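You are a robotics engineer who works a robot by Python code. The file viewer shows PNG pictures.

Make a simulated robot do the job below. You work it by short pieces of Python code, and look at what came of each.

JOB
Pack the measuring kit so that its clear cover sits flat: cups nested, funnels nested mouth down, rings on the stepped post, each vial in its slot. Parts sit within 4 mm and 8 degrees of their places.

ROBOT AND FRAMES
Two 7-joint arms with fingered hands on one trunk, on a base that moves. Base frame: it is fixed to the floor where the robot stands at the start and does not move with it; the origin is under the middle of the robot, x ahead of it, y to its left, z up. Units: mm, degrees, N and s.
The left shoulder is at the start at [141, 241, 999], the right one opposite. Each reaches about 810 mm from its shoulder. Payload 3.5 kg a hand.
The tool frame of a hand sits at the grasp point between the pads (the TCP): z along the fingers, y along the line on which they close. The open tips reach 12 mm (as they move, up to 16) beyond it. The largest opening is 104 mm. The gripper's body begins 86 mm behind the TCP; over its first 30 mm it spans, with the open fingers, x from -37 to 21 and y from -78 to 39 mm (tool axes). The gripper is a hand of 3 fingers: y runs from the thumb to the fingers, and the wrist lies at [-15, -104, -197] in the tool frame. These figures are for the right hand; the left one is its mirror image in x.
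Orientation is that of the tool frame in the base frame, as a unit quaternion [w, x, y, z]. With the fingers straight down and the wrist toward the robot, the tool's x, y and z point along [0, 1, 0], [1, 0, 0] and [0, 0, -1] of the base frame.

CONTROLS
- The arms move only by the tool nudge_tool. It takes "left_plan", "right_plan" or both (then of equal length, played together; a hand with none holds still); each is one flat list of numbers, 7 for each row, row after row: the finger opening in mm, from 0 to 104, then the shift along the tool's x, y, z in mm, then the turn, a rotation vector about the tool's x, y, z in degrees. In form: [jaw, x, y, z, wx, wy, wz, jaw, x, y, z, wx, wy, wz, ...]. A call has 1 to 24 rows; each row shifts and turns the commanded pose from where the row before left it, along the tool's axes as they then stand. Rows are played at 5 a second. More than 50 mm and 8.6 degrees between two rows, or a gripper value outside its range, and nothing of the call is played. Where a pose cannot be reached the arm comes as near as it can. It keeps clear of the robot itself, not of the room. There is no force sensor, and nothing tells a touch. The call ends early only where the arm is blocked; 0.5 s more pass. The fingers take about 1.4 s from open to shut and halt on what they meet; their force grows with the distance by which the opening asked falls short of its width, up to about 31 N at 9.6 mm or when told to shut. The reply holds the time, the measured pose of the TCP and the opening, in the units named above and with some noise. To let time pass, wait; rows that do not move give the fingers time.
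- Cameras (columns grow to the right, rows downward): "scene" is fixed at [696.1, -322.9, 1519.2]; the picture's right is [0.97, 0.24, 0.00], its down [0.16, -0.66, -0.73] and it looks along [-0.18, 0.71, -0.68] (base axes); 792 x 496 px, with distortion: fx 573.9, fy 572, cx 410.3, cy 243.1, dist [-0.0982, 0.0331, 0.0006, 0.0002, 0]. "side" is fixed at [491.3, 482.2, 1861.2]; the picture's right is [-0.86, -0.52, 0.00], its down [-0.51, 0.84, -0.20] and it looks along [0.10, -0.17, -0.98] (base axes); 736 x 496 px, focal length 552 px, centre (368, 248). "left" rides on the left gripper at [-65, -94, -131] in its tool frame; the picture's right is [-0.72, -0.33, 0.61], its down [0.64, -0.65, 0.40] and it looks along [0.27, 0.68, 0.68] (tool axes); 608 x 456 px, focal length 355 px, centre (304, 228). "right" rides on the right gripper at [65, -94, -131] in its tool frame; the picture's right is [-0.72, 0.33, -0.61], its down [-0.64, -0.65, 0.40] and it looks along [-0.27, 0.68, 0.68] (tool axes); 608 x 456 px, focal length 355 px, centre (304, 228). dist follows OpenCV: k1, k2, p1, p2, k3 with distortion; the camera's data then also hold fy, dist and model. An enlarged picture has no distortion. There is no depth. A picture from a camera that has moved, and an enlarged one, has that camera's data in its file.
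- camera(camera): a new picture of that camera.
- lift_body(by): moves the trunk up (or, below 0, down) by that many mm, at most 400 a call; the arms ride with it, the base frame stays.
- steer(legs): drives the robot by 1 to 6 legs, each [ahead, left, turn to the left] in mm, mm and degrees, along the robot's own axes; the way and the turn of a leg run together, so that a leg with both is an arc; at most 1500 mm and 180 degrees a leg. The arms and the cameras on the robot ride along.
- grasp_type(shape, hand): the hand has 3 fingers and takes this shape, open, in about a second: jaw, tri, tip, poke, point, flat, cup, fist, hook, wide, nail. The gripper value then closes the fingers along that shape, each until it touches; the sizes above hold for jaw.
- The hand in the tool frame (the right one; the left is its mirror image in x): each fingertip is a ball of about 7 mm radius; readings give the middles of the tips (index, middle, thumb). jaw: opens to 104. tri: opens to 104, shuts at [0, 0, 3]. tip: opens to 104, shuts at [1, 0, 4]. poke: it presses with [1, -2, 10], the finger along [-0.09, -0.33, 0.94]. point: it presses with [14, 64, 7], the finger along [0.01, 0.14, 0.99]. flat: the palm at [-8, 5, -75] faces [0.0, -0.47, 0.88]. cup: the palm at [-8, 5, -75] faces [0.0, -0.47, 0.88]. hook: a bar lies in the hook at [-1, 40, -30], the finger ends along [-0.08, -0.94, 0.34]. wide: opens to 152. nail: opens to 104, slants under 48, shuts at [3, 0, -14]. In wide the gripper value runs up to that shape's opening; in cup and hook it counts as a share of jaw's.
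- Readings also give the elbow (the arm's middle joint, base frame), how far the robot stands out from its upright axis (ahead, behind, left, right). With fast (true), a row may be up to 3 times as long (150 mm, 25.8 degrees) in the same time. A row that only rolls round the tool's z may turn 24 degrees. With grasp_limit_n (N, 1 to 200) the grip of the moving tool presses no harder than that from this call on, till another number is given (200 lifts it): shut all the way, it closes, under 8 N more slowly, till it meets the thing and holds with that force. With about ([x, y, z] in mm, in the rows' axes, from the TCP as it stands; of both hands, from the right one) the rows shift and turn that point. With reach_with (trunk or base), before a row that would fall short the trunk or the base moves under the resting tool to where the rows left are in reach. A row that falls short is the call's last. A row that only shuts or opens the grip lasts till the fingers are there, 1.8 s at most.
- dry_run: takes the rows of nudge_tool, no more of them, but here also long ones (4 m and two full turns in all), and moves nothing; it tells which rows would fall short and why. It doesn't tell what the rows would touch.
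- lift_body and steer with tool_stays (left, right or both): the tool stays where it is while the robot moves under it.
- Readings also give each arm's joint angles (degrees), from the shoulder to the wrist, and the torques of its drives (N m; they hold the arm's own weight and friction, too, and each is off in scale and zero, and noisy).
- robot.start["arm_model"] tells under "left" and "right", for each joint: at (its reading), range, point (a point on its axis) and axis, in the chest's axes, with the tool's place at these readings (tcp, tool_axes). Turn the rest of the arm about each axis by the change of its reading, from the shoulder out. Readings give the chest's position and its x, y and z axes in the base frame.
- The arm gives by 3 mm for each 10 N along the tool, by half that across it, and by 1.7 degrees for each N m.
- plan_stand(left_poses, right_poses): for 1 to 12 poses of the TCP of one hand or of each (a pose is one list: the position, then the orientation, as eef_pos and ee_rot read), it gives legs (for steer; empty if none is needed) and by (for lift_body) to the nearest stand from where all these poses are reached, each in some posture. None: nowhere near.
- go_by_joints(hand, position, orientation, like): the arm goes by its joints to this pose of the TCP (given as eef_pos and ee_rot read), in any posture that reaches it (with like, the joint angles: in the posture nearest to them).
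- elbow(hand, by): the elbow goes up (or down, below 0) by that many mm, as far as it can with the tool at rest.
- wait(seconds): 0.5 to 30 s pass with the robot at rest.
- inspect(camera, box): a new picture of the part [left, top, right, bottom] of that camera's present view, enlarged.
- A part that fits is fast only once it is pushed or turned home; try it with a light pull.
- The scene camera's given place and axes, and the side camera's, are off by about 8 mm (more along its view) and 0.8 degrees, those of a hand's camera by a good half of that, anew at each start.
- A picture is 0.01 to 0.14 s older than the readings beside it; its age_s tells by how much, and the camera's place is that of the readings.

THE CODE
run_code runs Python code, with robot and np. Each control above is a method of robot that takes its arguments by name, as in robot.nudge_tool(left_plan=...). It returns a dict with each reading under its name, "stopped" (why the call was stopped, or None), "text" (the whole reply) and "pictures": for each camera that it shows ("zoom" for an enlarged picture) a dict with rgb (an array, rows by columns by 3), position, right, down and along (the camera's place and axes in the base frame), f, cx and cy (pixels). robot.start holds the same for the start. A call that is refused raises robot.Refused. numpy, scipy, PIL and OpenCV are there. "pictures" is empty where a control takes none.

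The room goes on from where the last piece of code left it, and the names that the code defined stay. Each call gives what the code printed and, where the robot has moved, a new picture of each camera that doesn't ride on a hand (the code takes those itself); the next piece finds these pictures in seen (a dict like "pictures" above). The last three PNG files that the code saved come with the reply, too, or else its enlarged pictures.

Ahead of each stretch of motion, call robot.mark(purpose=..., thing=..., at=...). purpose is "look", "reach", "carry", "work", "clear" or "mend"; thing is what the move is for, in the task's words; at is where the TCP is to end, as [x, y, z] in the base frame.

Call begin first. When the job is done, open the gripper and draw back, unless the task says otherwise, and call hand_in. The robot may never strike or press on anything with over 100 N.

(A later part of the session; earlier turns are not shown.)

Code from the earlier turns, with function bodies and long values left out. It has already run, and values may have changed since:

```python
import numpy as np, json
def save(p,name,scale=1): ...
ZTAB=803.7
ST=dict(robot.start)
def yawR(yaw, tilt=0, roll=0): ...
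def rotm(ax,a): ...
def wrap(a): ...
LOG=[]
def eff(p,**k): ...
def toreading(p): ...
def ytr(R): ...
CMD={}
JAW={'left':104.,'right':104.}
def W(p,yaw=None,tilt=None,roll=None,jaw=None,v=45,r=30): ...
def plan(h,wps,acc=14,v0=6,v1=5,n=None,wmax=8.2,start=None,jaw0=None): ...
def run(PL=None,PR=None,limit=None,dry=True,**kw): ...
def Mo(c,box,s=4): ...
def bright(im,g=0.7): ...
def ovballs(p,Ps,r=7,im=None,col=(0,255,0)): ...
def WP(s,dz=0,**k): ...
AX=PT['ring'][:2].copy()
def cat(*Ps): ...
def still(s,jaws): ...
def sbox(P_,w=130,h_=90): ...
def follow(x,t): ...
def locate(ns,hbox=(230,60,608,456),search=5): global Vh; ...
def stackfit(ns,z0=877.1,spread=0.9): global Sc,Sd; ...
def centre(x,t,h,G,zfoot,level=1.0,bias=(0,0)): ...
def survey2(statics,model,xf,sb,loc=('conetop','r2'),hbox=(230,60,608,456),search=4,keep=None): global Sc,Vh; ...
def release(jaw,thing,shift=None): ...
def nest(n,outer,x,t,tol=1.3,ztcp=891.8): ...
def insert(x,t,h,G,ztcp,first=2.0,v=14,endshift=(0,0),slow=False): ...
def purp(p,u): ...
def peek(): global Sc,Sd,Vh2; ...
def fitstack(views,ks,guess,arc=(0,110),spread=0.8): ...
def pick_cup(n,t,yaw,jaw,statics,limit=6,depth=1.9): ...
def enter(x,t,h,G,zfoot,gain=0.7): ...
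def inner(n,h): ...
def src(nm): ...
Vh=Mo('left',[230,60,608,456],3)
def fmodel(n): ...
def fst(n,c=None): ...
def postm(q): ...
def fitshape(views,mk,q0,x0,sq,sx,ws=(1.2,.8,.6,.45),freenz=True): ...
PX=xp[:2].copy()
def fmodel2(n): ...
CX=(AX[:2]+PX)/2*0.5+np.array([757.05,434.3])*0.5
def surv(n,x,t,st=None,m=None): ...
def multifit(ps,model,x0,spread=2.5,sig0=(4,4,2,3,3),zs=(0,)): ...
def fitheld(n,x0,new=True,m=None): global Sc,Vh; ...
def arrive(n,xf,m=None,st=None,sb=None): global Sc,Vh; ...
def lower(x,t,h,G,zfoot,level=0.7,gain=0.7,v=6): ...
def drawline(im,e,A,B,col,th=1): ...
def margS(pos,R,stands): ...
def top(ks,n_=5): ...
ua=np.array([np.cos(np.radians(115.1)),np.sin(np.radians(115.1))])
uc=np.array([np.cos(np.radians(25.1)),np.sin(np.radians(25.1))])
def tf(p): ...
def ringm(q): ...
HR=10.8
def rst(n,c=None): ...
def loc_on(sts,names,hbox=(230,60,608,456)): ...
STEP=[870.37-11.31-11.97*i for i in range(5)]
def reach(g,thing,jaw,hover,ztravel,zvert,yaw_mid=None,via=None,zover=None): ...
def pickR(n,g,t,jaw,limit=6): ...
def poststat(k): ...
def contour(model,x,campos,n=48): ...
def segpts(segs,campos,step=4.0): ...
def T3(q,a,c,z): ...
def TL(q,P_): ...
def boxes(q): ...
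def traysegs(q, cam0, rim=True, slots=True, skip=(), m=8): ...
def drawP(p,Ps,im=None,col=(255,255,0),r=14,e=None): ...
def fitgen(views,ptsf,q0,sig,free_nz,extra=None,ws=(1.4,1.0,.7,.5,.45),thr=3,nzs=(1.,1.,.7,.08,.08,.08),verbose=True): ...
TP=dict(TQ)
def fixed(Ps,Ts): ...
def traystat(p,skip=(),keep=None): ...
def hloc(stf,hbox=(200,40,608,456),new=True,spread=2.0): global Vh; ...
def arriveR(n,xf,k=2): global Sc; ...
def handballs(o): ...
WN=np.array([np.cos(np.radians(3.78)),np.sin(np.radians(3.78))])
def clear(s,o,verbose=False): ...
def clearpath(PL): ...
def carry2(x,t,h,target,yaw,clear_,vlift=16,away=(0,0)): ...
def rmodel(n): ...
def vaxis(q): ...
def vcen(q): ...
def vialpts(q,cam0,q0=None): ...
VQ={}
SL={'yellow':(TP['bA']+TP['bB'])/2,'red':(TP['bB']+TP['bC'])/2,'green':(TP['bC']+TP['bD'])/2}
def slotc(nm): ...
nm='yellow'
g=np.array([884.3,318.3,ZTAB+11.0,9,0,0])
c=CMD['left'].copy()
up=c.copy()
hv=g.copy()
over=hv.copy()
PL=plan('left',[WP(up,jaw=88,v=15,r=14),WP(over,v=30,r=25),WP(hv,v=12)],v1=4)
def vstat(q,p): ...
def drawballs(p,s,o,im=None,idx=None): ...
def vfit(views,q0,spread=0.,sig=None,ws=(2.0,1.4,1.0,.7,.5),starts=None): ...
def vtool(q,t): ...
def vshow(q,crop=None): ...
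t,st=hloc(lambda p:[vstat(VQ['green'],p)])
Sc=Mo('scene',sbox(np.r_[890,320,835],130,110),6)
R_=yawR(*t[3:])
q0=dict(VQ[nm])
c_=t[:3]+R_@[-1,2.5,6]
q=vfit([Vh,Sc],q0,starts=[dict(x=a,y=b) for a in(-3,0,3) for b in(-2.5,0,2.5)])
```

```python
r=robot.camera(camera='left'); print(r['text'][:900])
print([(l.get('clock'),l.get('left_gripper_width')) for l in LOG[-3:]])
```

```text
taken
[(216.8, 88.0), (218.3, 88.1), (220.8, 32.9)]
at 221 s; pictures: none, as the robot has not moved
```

```python
CMD['left'][:3]=t[:3]; c=CMD['left'].copy(); c2=c.copy(); c2[2]+=0.7; c2[:3]+=yawR(*c[3:])@[0.8,0,0]
run((np.array([c,c2,c2]),[18,0]),limit=6,dry=False)
print(ST['left_fingertips'],ST['left_joint torques'])
t,st=hloc(lambda p:[vstat(VQ['green'],p)])
Sc=Mo('scene',sbox(np.r_[890,320,835],130,110),6)
R_=yawR(*t[3:]); q0=dict(VQ[nm]); c_=t[:3]+R_@[0.5,0,6.5]; q0.update(x=c_[0],y=c_[1],hd=-82)
q=vfit([Vh,Sc],q0,starts=[dict(x=a,hd=b) for a in(-2.5,0,2.5) for b in(-4,0,4)]); vtool(q,t); vshow(q)
```

```text
left t 222.5 cmd [882.57 319.88 813.45   9.     0.     0.  ] meas-cmd [ 1.56 -0.16 -1.05  0.28 -0.01 -0.16] w 5.4 
   q [93.9, 46.2, -63.3, 85.2, 49.9, -79.0, 48.7] elbow [552.8, 470.0, 947.7] chest z 1006.3
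[[-8.9, 10.0, 5.4], [9.0, 11.5, 4.8], [0.1, -13.5, 2.9]] [11.84, 1.27, 5.16, 0.88, -0.16, 0.22, -0.03]
   located, score 87 tool [882.68 320.06 813.2    9.25   0.03  -0.17] tool-cmd [ 0.11  0.18 -0.25  0.25  0.03 -0.17]
   scores [148, 144, 132, 124, 119, 115] {'x': 881.79, 'y': 321.17, 'z': 807.43, 'hd': -87.17, 'pt': 0.66}
   vial in tool [ 1.26 -0.7   5.77] axis off (y,z) deg [6.41 0.5 ]
at 222 s; pictures: scene, side, a.png, b.png
```

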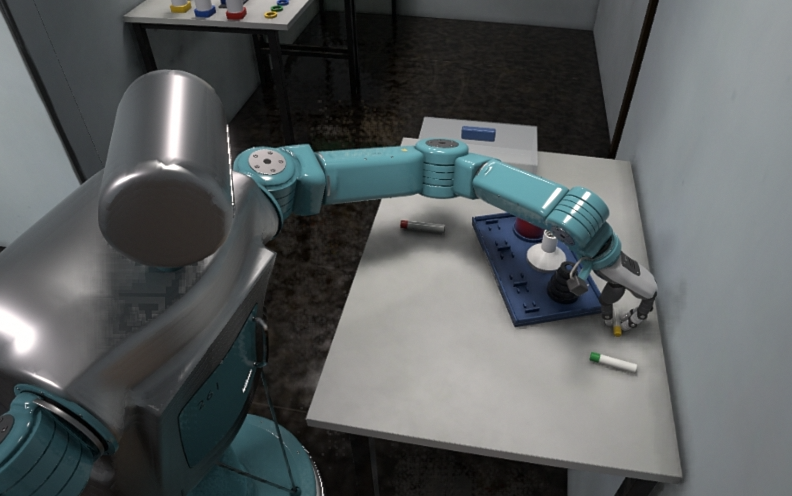

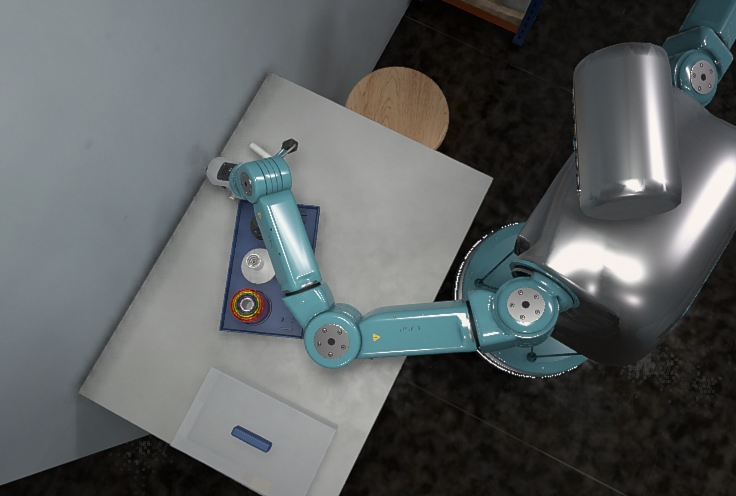

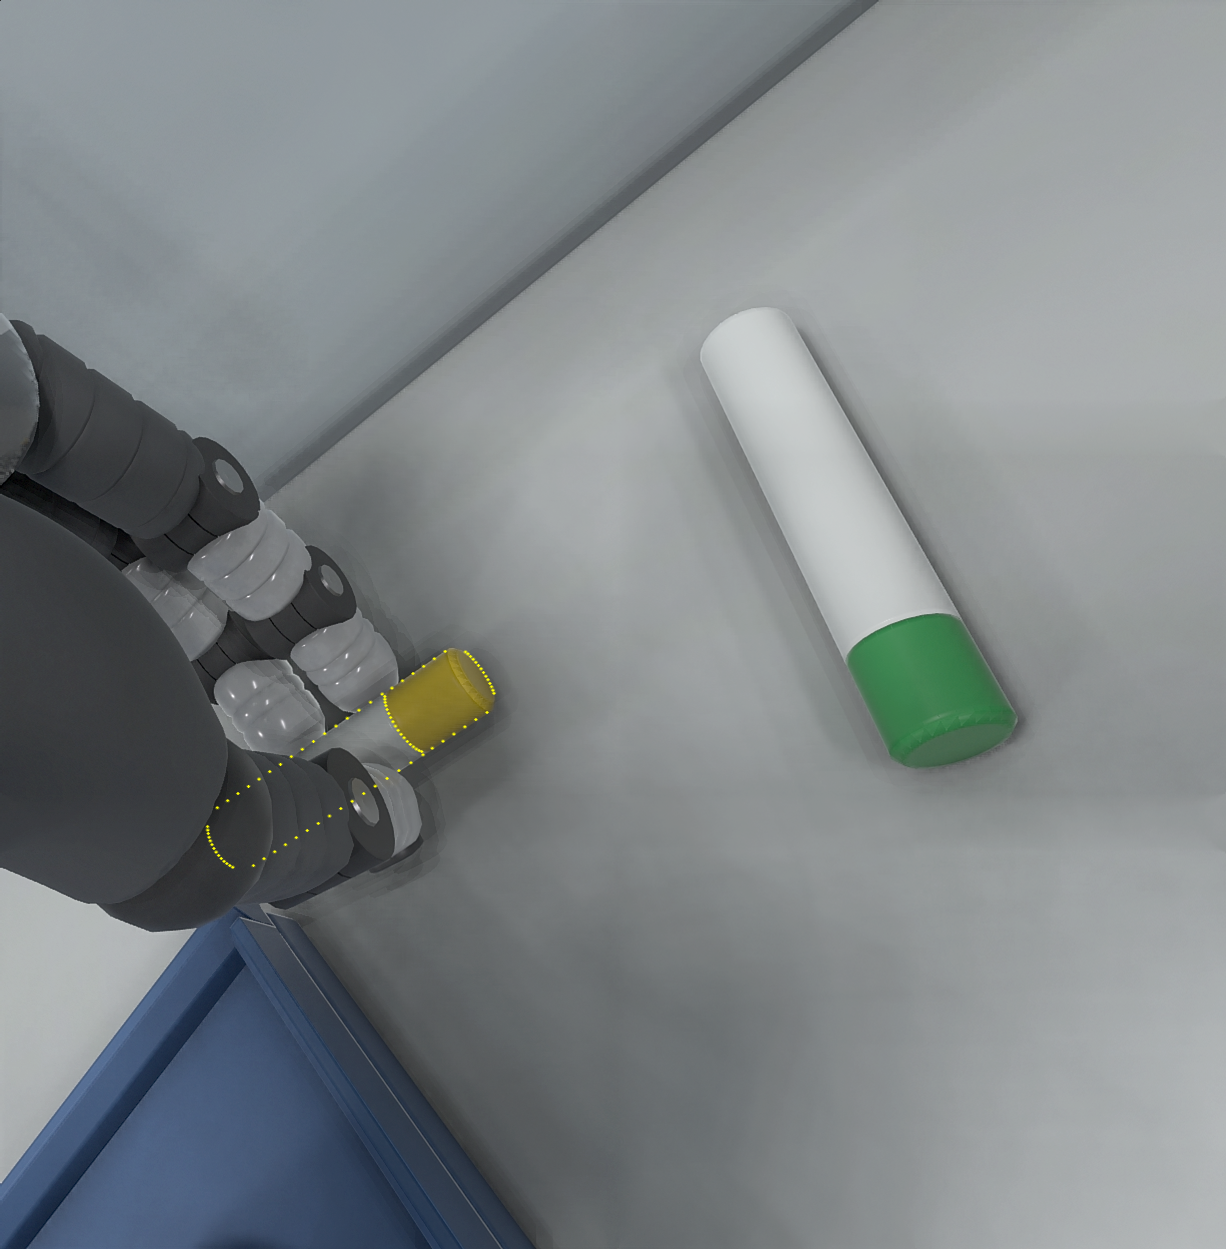

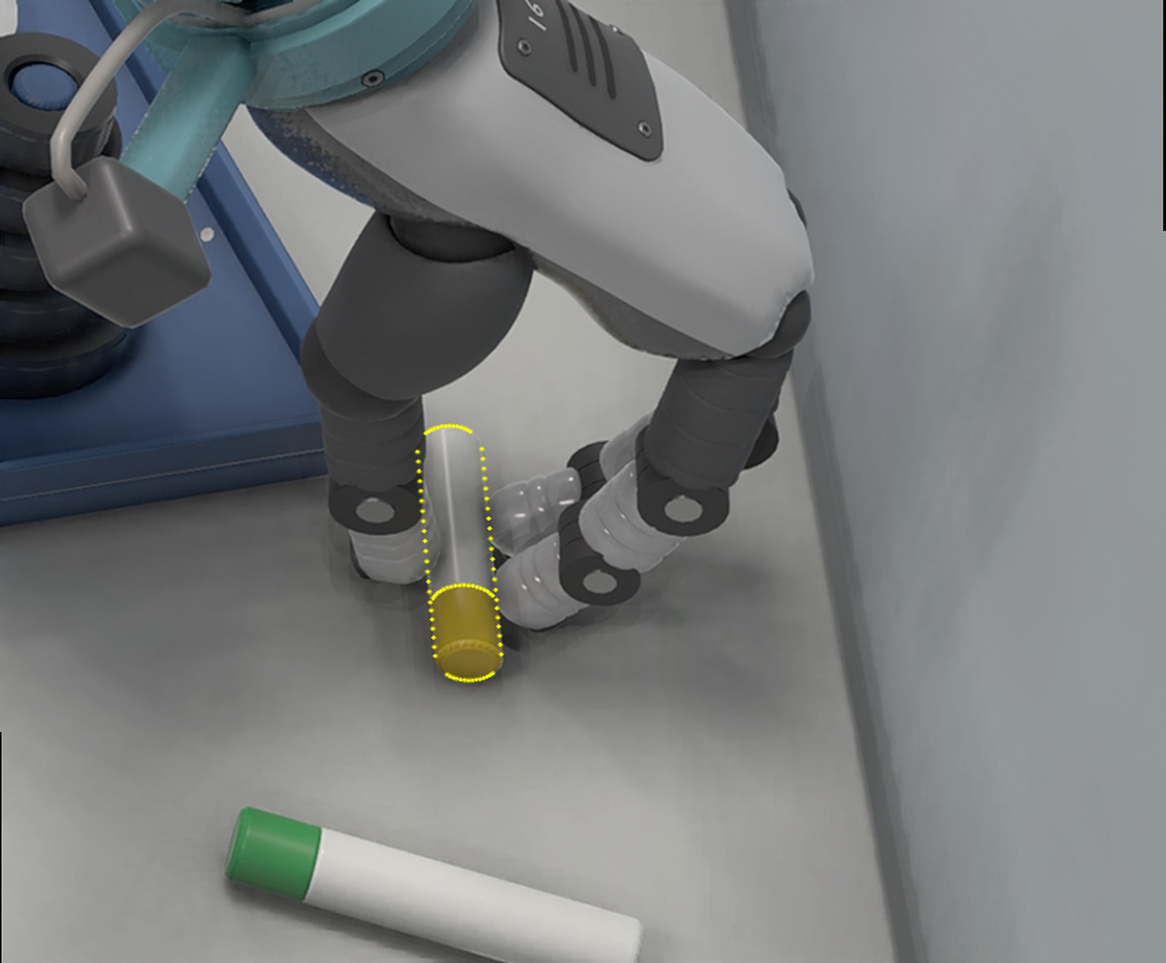

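```python
def valign(q,t,target,tilt,hd=None,gain=1.0):
    a0=vaxis(q); hd=TP['th'] if hd is None else hd; a1=np.array([np.cos(np.radians(hd)),np.sin(np.radians(hd)),0]); a1*=np.sign(a1@a0) if abs(a1@a0)>0.7 else 1
    h0=np.degrees(np.arctan2(a0[1],a0[0])); h1=np.degrees(np.arctan2(a1[1],a1[0]))
    side=np.cross(a0,[0,0,1]); side/=np.linalg.norm(side)
    D=rotm([0,0,1],np.radians(wrap(h1-h0)*gain))@rotm(side,-np.arcsin(a0[2])*gain)
    c=CMD['left']; Rc=D@yawR(*c[3:]); ax=D@a0; ax=ax*np.sign(ax@Rc[:,0])
    best_=min(np.arange(-40,40,0.1),key=lambda f:abs(ytr(rotm(ax,np.radians(f))@Rc)[1]-tilt)); D=rotm(ax,np.radians(best_))@D
    a=ytr(D@yawR(*c[3:])); a[0]=c[3]+wrap(a[0]-c[3]); return np.r_[np.array(target,float)+D@(t[:3]-vcen(q)),a]
def vcarried(q,t0,t1):
    D=yawR(*t1[3:])@yawR(*t0[3:]).T; c=t1[:3]+D@(vcen(q)-t0[:3]); a=D@vaxis(q); q=dict(q); q.update(x=c[0],y=c[1],z=c[2],hd=np.degrees(np.arctan2(a[1],a[0])),pt=np.degrees(np.arcsin(a[2]))); return q
def vreport(q,nm):
    a,c=TL(TP,vcen(q)); print('   slot off: along %.2f across %.2f above seat %.2f yaw %.2f pitch %.2f'%(a-SL[nm],c-TP['sl'],q['z']-slotc(nm)[2],wrap(2*(q['hd']-TP['th']))/2,q['pt']))
def vclear(q,t0,PL):
    out=[]
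    for s in PL[0]:
        v=vcarried(q,t0,s); P_=vcen(v)+np.linspace(-.5,.5,9)[:,None]*v['L']*vaxis(v); r=v['r']
        def cyl(c,R_,top):
            d=np.hypot(*(P_[:,:2]-c).T)-R_; dz=P_[:,2]-top; return (np.where((d>0)&(dz>0),np.hypot(d,dz),np.maximum(d,dz))-r).min()
        out.append([min(cyl(PX,13.9+3.5*i,STEP[i]+HR) for i in range(5)),min(cyl(CX,13,875),cyl(CX,34.5,822),cyl(CX,24,832)),cyl(AX[:2],31,877),P_[:,2].min()-r])
    return np.round(np.min(out,0),1),np.round(np.array(out)[:,3])
_hb=handballs
def handballs(o):
    B=_hb(o); B[16:20,1]+=np.array([0,1,2,3]); B[20:24,1]+=np.array([3,2,1,0]); return B
CMD['left'][:3]=t[:3]
g=valign(q,t,slotc(nm)+[0,0,14]+np.r_[-1.0*uc,0],12,hd=TP['th']-180); print(g)
robot.mark(purpose='carry',thing='yellow vial',at=list(toreading(g[:3]-[0,0,11])))
c=CMD['left'].copy(); up=c.copy(); up[2]=852
PL=plan('left',[WP(up,v=8,r=18),W([795,288,856],c[3]+(g[3]-c[3])*.6,7,0,v=35,r=40),WP(g,16,v=25,r=12),WP(g,v=8)],v0=4,v1=3)
print(len(PL[1]),clearpath((PL[0],[10]*len(PL[1]))),vclear(q,t,PL))
```

```text
[730.07 330.95 836.56  31.44  12.    -0.65]
12 {'wall': (24.8, 0, 19), 'cups': (114.0, 11, 19), 'funnel': (49.2, 11, 15), 'post': (8.6, 8, 17)} (array([ 12.5,  46.7, 112.4, 801.3]), array([801., 808., 815., 823., 835., 841., 843., 843., 843., 842., 841., 832., 825.]))
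at 222 s; pictures: none, as the robot has not moved
```

```python
run(PL); print(ST['left_fingertips'])
def vsurvey(q,t0,nm,starts=None):
    global Sc
    t,st=hloc(lambda p:[traystat(p,keep=lambda P_,u:u[:,0]>330)])
    Sc=Mo('scene',sbox(slotc(nm)+[10,0,20],130,110),6)
    q0=vcarried(q,t0,t); print('   expected',end=''); vreport(q0,nm)
    q=vfit([Vh,Sc],q0,starts=starts or [dict(hd=b,pt=c) for b in(-4,0,4) for c in(-3,0,3)]); vtool(q,t); vreport(q,nm)
    im=drawP(Vh,st[0][0](0,0)[0],col=(0,255,0),r=10); save(drawP(Vh,vialpts(q,eff(Vh)['position'])[0],im=im),'a.png'); save(drawP(Sc,vialpts(q,eff(Sc)['position'])[0]),'b.png',1.4)
    return q,t
q,t=vsurvey(q,t,nm)
```

```text
left t 225.4 cmd [730.07 330.95 836.56  31.44  12.    -0.65] meas-cmd [ 0.19 -2.29 -1.76 -0.17  0.04  0.3 ] w 6.8 
   q [90.6, 59.9, -65.9, 132.5, 37.3, -109.9, 92.2] elbow [500.9, 524.2, 950.3] chest z 1003.9
[[-8.6, 10.3, 4.1], [9.7, 10.2, 3.7], [0.4, -11.6, 2.9]]
   located, score 130 tool [729.63 327.78 836.56  31.27  12.1   -0.29] tool-cmd [-0.44 -3.17  0.   -0.17  0.1   0.36]
   expected   slot off: along -2.63 across -2.74 above seat 14.02 yaw -0.30 pitch -0.58
   scores [145, 144, 143, 143, 143, 143] {'x': 729.43, 'y': 329.07, 'z': 830.55, 'hd': -62.48, 'pt': -1.39}
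   vial in tool [ 1.23 -0.77  5.98] axis off (y,z) deg [ 3.95 -0.86]
   slot off: along -2.66 across -2.76 above seat 13.80 yaw 2.39 pitch -1.39
at 225 s; pictures: scene, side, a.png, b.png
```

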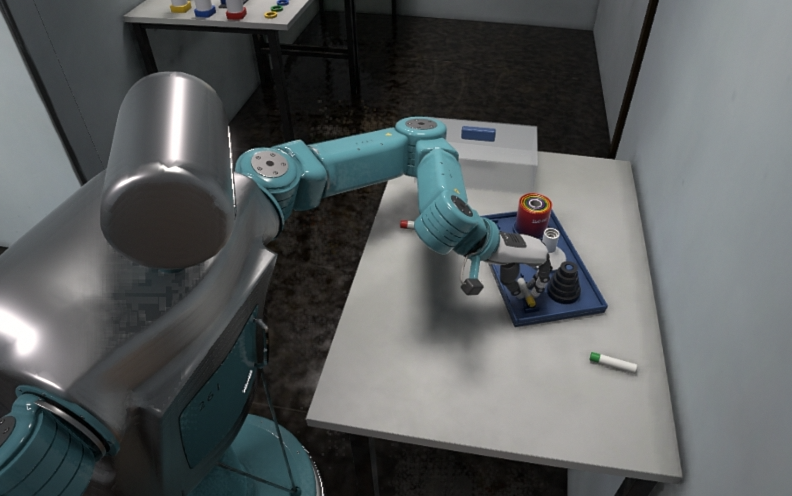

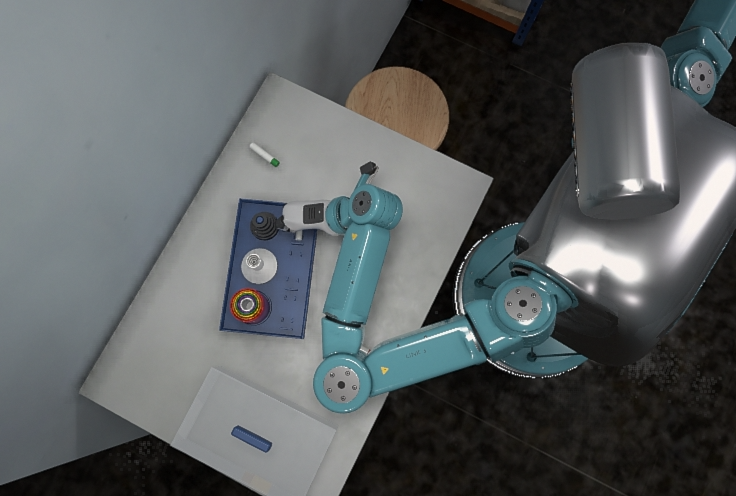

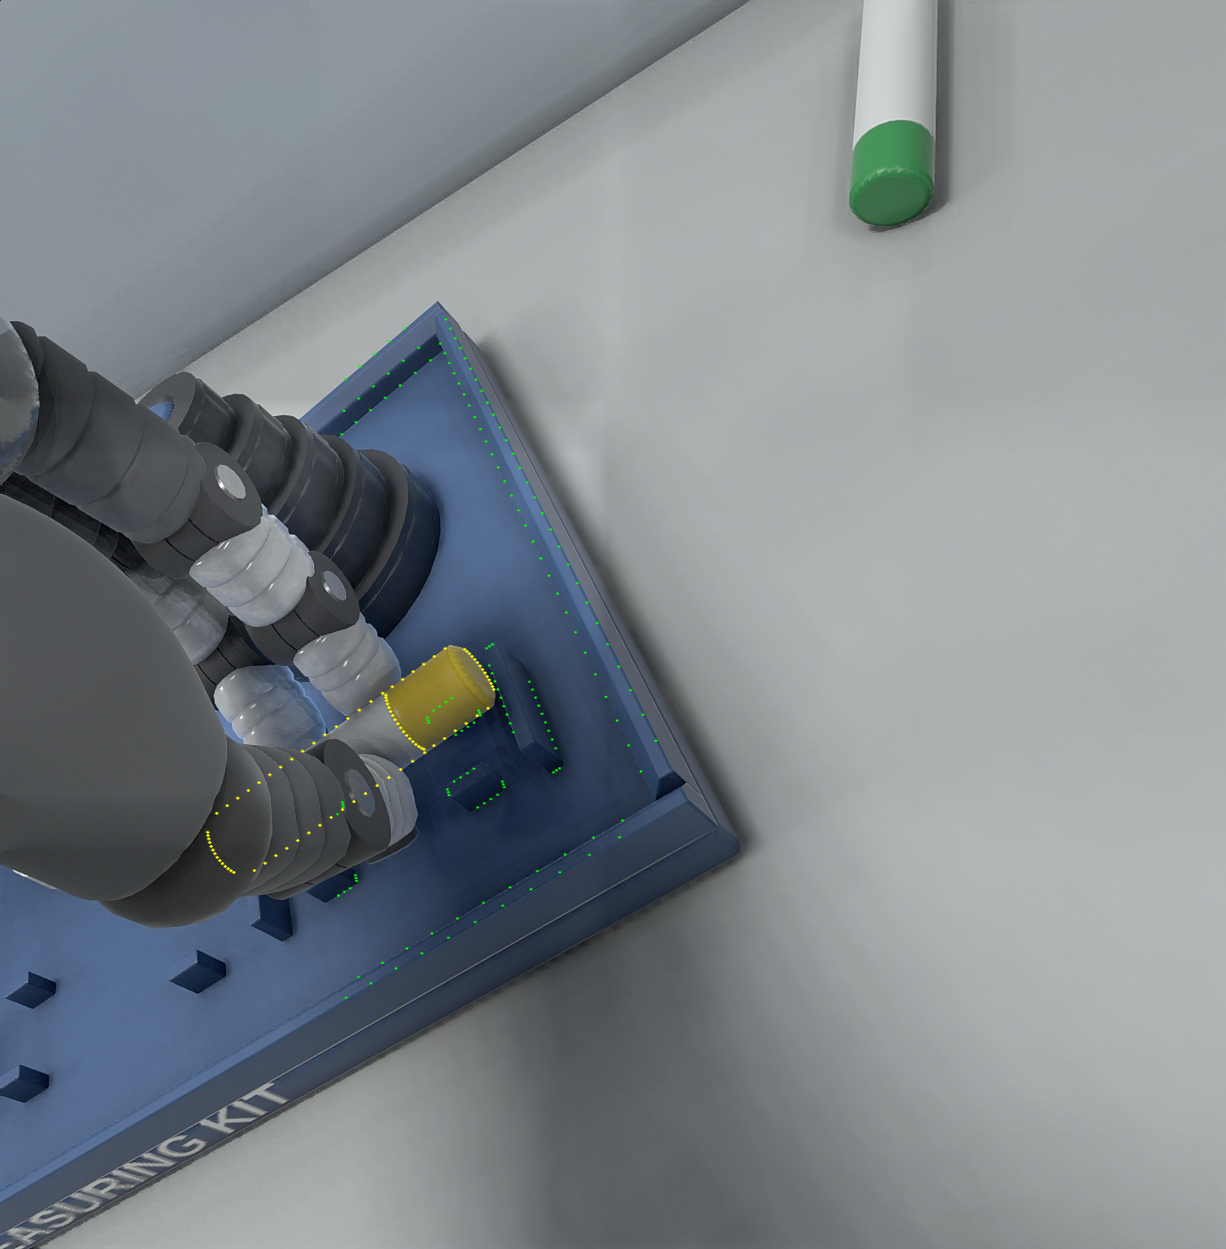

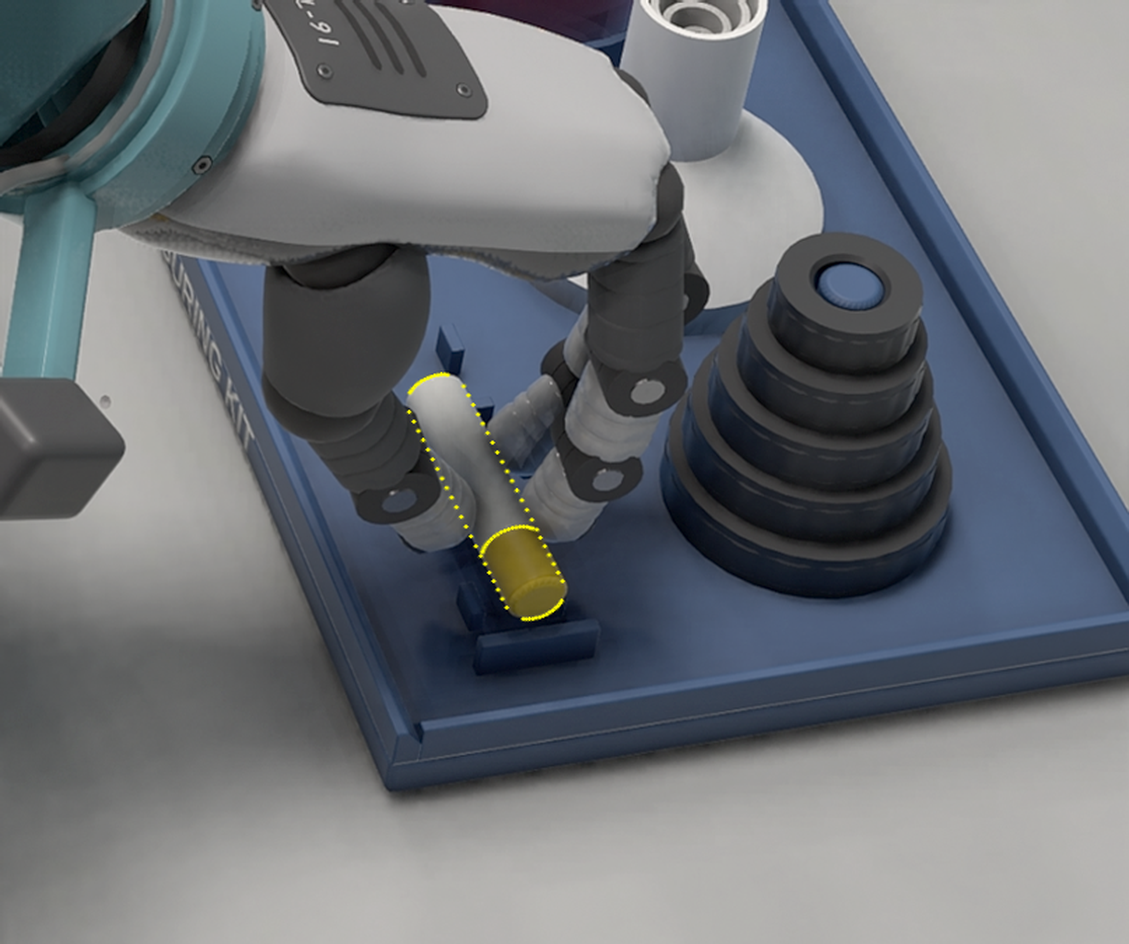

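```python
def vmove(q,t,nm,hgt,tilt,gain=1.0,bias=(0,0),v=3,first=None):
    CMD['left'][:3]=t[:3]; tg=slotc(nm)+np.r_[bias[0]*ua+bias[1]*uc,hgt]; c_=vcen(q); tg[:2]=c_[:2]+gain*(tg[:2]-c_[:2])
    g=valign(q,t,tg,tilt,hd=q['hd']-wrap(2*(q['hd']-TP['th']))/2,gain=gain)
    if first is None: PL=plan('left',[WP(g,v=v)],v0=2,v1=2)
    else:
        a_=g.copy(); a_[2]=CMD['left'][2]-first; PL=cat((np.array([CMD['left'],a_]),[JAW['left']]),plan('left',[WP(g,v=v)],v0=2,v1=1.5,start=a_))
    print(clearpath((PL[0],[2*q['r']-2]*len(PL[1])))); run(PL); print(ST['left_fingertips'])
vmove(q,t,nm,10.8,12)
q,t=vsurvey(q,t,nm,starts=[{},dict(hd=2),dict(hd=-2)])
```

```text
{'wall': (189.4, 1, 7), 'cups': (114.0, 1, 19), 'funnel': (47.3, 1, 15), 'post': (11.0, 1, 19)}
left t 226.1 cmd [730.87 331.48 833.59  29.34  12.    -2.07] meas-cmd [ 1.2   2.47 -0.29 -0.09  0.11  0.23] w 6.8 
   q [89.3, 63.1, -65.2, 133.5, 37.2, -105.1, 91.0] elbow [488.8, 533.8, 952.8] chest z 1003.9
[[-8.6, 10.3, 4.1], [9.7, 10.2, 3.7], [0.4, -11.6, 2.9]]
   located, score 106 tool [730.8  332.39 833.66  29.38  12.28  -1.84] tool-cmd [-0.06  0.91  0.07  0.05  0.27  0.23]
   expected   slot off: along 0.84 across 0.35 above seat 10.87 yaw 0.19 pitch 0.12
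   scores [142, 141, 141] {'x': 730.61, 'y': 333.47, 'z': 827.69, 'hd': -64.39, 'pt': -0.12}
   vial in tool [ 1.23 -0.92  5.88] axis off (y,z) deg [ 3.71 -1.15]
   slot off: along 0.83 across 0.18 above seat 10.93 yaw 0.48 pitch -0.12
at 226 s; pictures: scene, side, a.png, b.png
```

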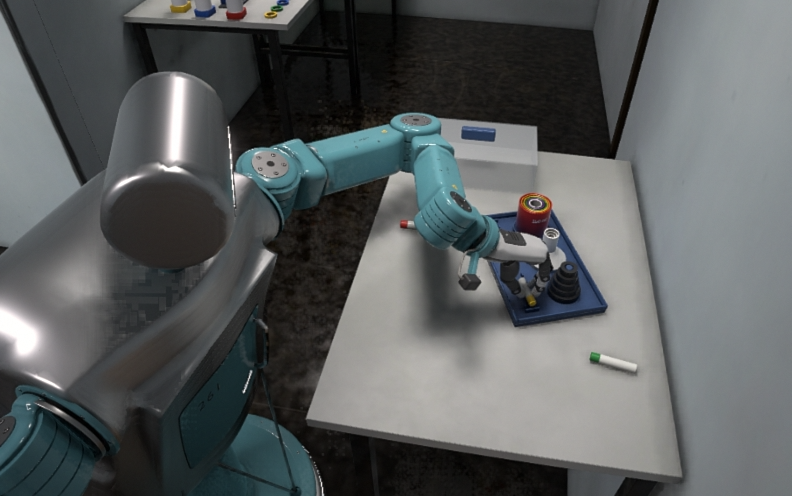

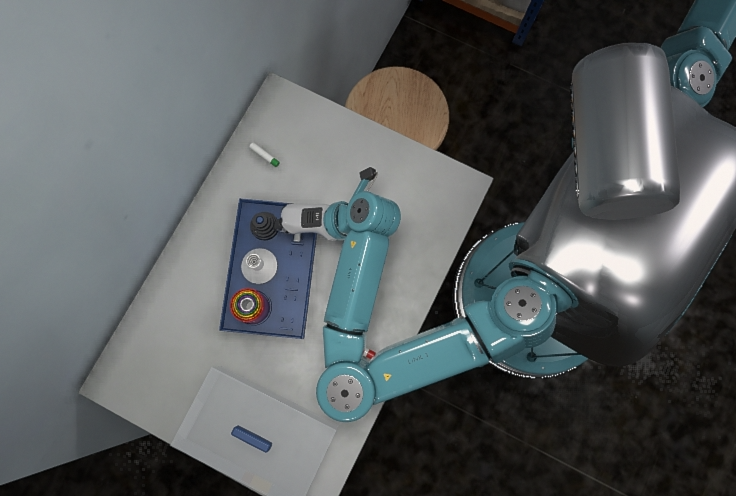

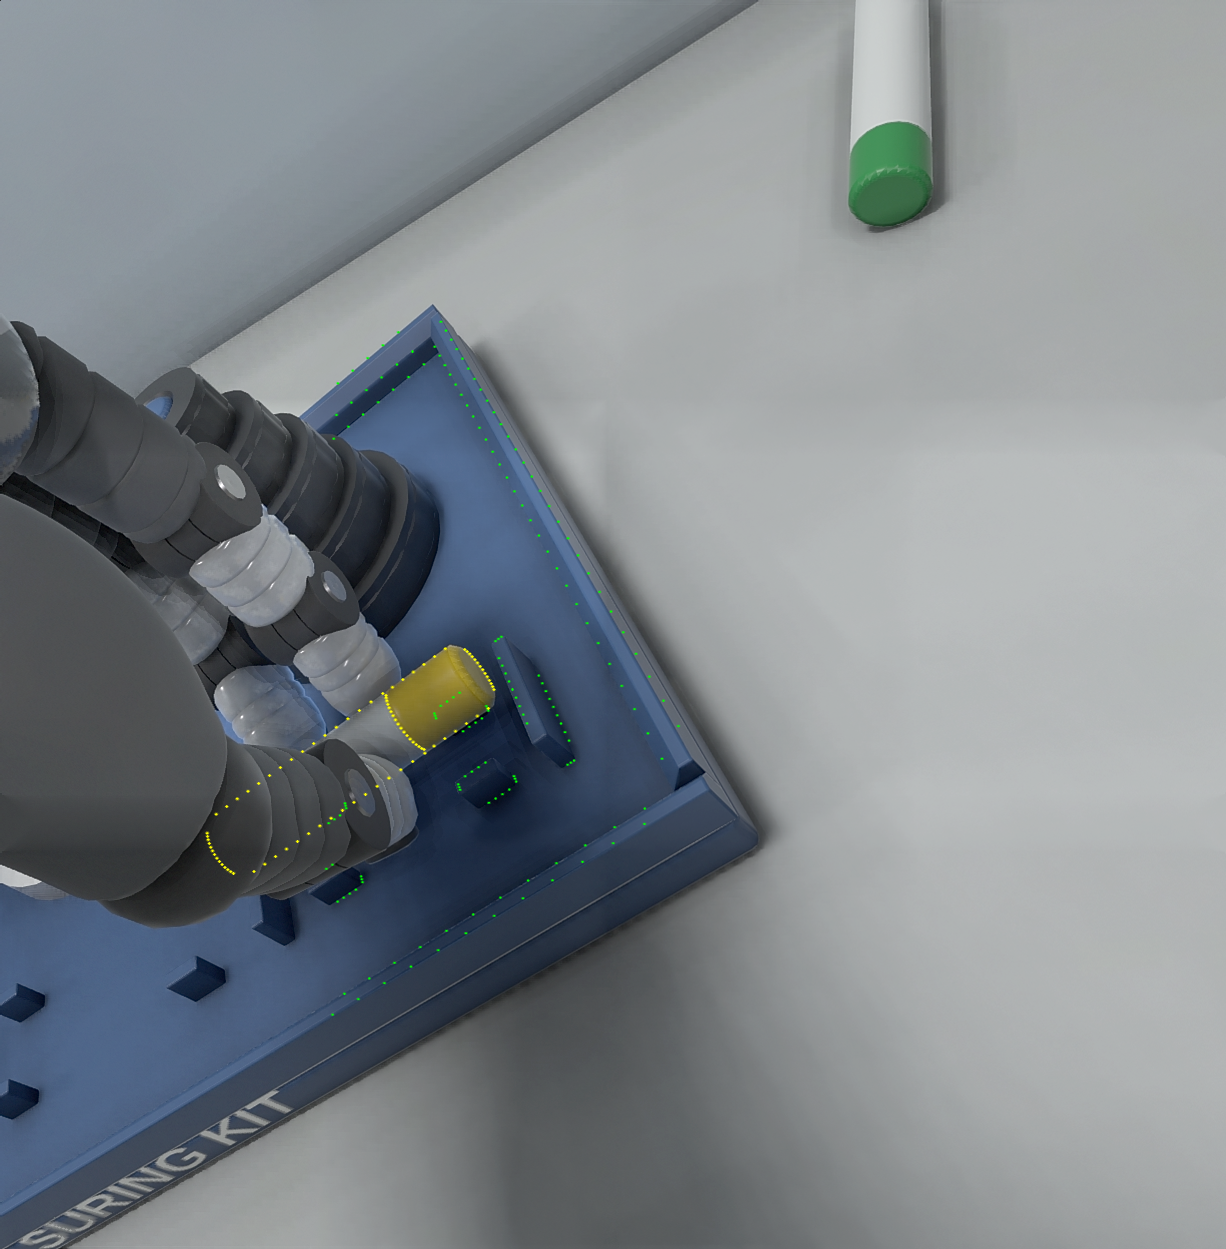

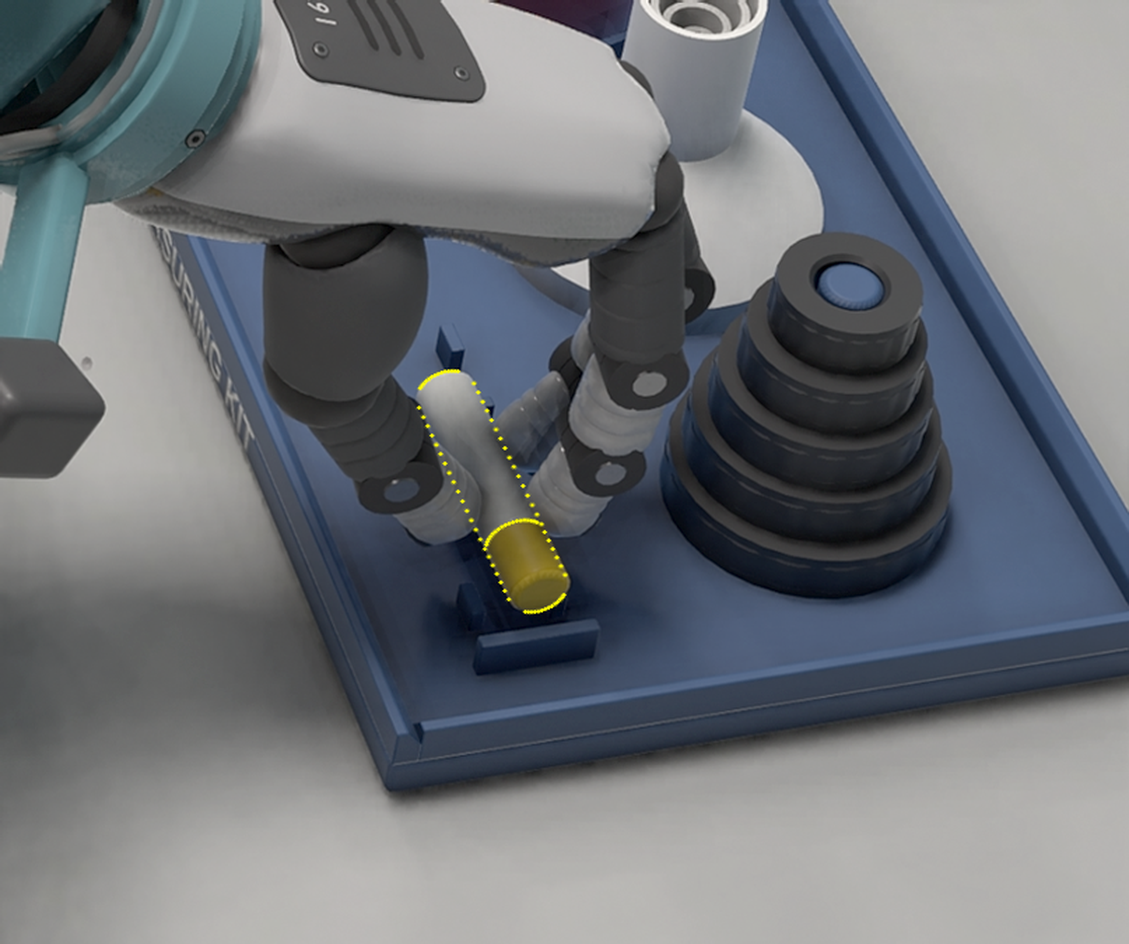

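```python
vmove(q,t,nm,2.4,12,gain=0.8,first=0.8)
q,t=vsurvey(q,t,nm,starts=[{},dict(pt=3),dict(pt=-3)])
```

```text
{'wall': (189.3, 0, 7), 'cups': (113.9, 0, 19), 'funnel': (43.5, 3, 15), 'post': (8.4, 3, 19)}
left t 227.2 cmd [730.94 331.74 825.13  28.97  12.    -2.17] meas-cmd [ 1.72  0.51  1.47  0.49  0.24 -0.15] w 6.9 
   q [88.0, 63.3, -65.6, 133.6, 35.9, -104.0, 91.8] elbow [489.7, 534.1, 950.1] chest z 1004.0
[[-9.7, 8.6, 3.4], [9.7, 10.2, 3.7], [0.3, -11.4, 3.1]]
   located, score 121 tool [731.41 331.52 827.66  29.33  12.21  -2.27] tool-cmd [ 0.47 -0.21  2.52  0.36  0.21 -0.11]
   expected   slot off: along -0.26 across 0.36 above seat 4.92 yaw 0.34 pitch 0.30
   scores [134, 124, 113] {'x': 731.24, 'y': 333.13, 'z': 821.86, 'hd': -64.56, 'pt': -8.74}
   vial in tool [ 1.71 -0.6   5.74] axis off (y,z) deg [ 5.61 -9.98]
   slot off: along 0.25 across 0.61 above seat 5.11 yaw 0.31 pitch -8.74
at 227 s; pictures: scene, side, a.png, b.png
```

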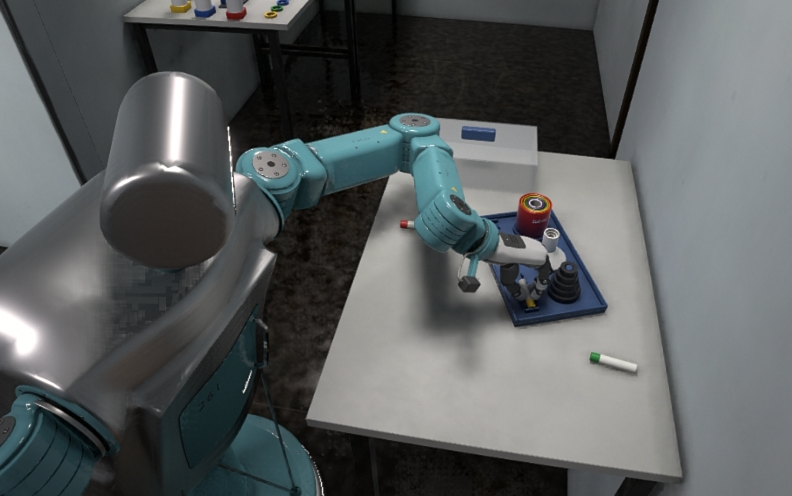

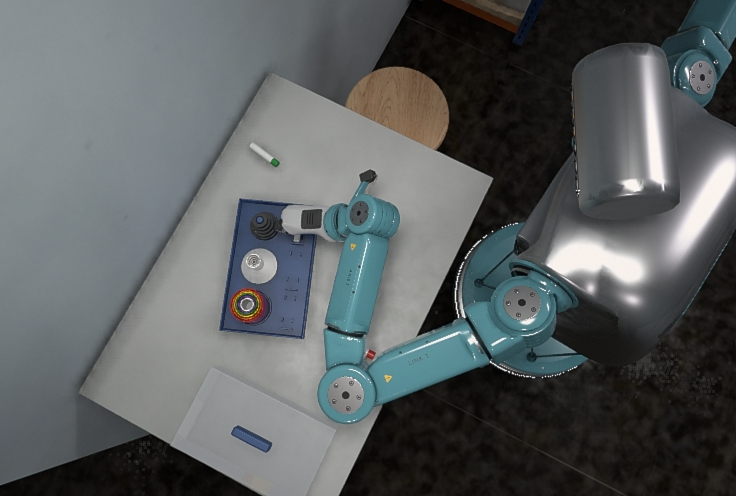

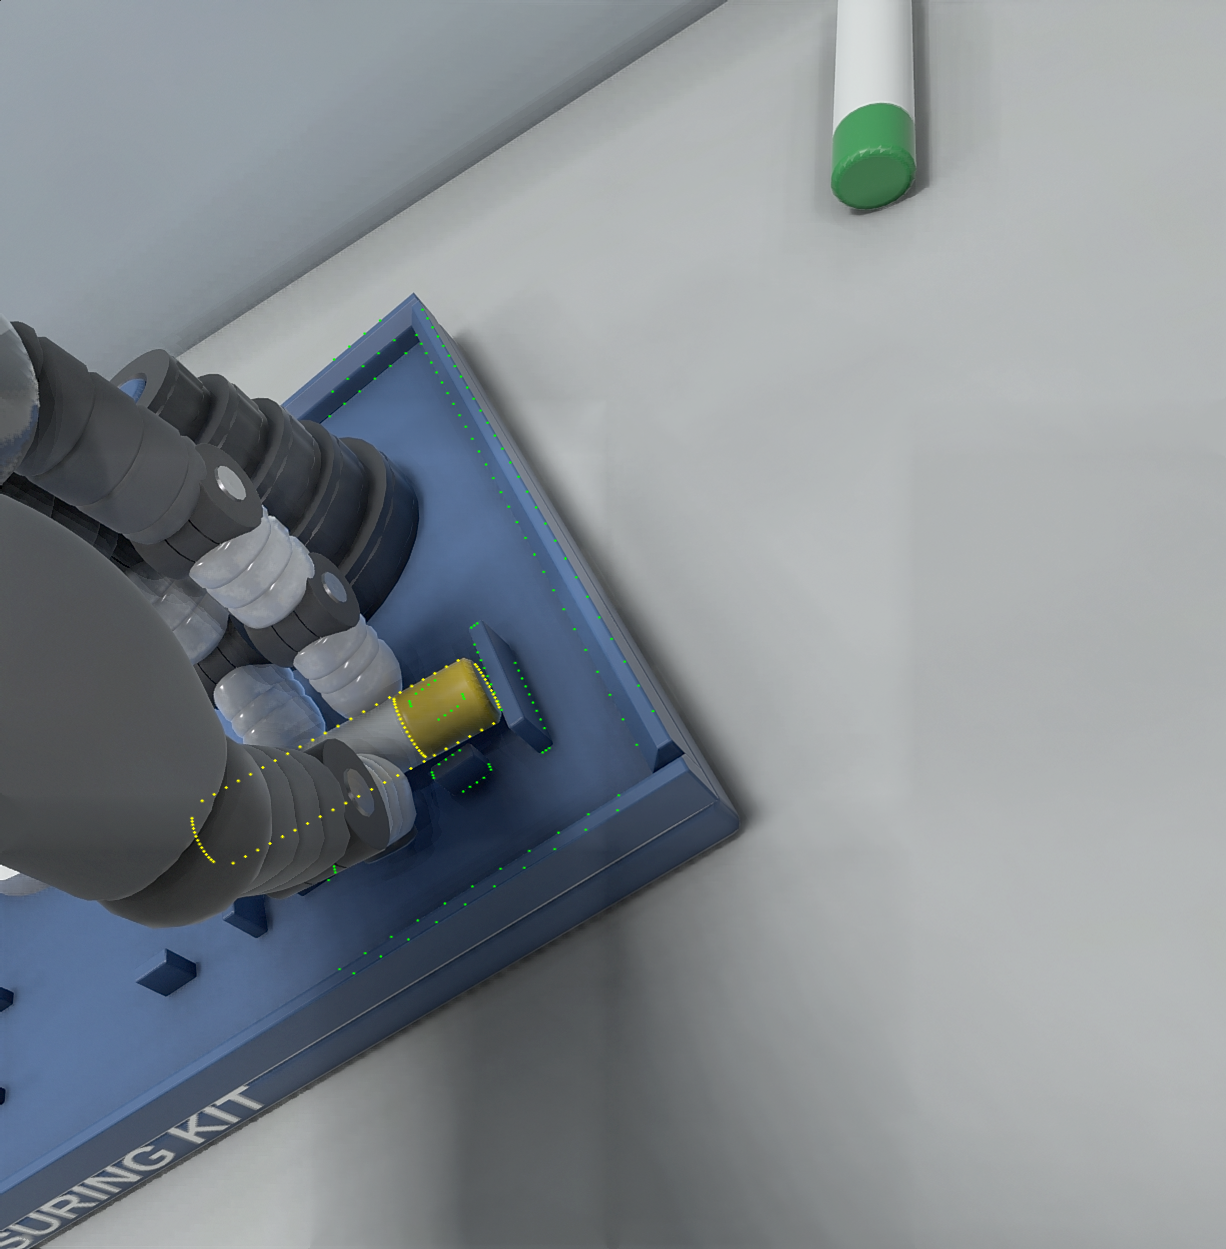

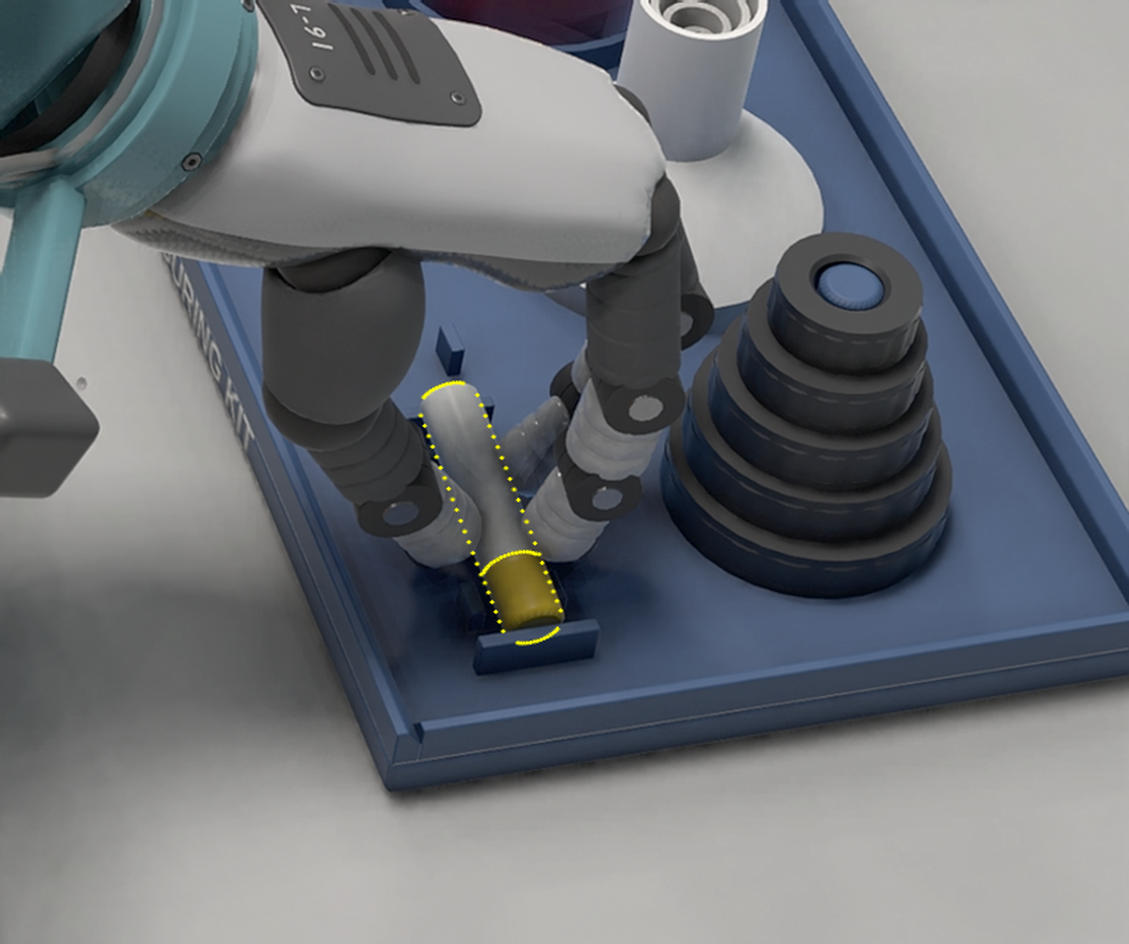

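```python
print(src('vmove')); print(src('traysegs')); print(TP)
q,t=vsurvey(q,t,nm)
Sd=Mo('side',sbox(slotc(nm)+[10,0,10],130,110,'side') if False else None,6) if False else None
print(ST['left_fingertips'])
```

```text
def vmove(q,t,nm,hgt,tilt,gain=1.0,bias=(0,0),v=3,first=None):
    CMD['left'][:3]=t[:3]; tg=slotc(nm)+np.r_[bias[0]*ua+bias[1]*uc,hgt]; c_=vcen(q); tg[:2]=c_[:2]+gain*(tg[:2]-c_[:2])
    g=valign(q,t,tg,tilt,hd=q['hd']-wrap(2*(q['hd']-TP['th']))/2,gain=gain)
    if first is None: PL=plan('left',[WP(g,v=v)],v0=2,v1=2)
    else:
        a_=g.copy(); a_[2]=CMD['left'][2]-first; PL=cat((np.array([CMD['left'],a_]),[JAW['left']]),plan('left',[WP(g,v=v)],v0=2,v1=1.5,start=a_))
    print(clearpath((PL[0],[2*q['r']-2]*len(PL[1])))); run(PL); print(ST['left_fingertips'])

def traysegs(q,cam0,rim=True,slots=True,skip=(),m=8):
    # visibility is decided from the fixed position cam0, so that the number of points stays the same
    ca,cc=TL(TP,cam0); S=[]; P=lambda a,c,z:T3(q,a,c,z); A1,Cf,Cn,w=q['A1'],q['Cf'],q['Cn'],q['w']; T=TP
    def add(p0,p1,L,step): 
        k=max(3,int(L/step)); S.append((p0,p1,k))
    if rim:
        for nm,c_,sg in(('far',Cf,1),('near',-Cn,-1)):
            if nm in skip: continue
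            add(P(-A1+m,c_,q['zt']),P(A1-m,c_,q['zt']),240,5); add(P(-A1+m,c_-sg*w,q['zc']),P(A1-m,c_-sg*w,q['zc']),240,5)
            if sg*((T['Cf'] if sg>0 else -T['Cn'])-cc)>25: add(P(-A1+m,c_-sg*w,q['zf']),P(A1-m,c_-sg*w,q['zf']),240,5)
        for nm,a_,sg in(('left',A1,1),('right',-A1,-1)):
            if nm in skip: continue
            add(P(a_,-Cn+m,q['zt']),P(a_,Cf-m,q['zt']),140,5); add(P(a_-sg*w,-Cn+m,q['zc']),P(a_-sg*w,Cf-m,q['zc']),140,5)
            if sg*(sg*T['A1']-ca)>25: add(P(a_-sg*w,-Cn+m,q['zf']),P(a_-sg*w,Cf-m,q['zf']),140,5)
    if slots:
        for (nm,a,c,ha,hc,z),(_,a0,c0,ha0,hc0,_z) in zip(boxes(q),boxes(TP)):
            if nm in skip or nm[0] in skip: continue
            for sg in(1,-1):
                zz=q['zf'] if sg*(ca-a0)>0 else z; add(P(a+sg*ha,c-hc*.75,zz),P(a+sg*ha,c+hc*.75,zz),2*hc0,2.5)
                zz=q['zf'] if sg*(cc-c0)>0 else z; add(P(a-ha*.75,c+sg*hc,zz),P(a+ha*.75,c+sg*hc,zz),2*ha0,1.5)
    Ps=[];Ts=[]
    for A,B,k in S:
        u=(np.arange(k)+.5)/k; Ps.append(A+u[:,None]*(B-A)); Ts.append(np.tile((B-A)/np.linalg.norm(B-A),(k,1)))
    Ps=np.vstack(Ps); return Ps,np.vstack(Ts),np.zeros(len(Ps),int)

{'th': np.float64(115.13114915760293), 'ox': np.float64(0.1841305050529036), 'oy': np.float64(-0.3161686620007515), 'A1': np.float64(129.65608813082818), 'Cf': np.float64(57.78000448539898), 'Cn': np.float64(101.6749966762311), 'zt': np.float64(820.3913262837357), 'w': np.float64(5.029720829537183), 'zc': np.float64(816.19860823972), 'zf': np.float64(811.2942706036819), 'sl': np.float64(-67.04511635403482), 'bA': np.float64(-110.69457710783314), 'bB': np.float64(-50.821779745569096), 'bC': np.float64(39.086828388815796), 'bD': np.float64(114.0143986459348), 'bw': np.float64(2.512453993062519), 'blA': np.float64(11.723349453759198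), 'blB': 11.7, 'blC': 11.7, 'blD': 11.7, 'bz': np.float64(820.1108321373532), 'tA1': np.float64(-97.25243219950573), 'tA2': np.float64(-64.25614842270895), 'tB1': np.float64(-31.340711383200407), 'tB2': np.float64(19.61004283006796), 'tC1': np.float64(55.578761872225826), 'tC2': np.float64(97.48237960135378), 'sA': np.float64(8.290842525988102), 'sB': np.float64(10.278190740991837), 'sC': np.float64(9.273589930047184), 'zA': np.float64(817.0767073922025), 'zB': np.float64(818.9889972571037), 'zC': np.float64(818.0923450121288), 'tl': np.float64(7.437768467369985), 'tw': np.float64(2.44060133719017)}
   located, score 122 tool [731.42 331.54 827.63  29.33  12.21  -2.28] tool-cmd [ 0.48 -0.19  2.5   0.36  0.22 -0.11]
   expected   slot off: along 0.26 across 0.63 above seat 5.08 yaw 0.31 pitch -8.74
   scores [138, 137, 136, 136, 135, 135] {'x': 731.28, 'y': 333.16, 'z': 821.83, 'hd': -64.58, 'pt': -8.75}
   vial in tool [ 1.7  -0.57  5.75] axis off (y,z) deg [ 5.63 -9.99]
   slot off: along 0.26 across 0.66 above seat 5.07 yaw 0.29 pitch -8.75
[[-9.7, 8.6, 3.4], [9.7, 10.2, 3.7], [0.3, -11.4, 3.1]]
at 227 s; pictures: a.png, b.png
```

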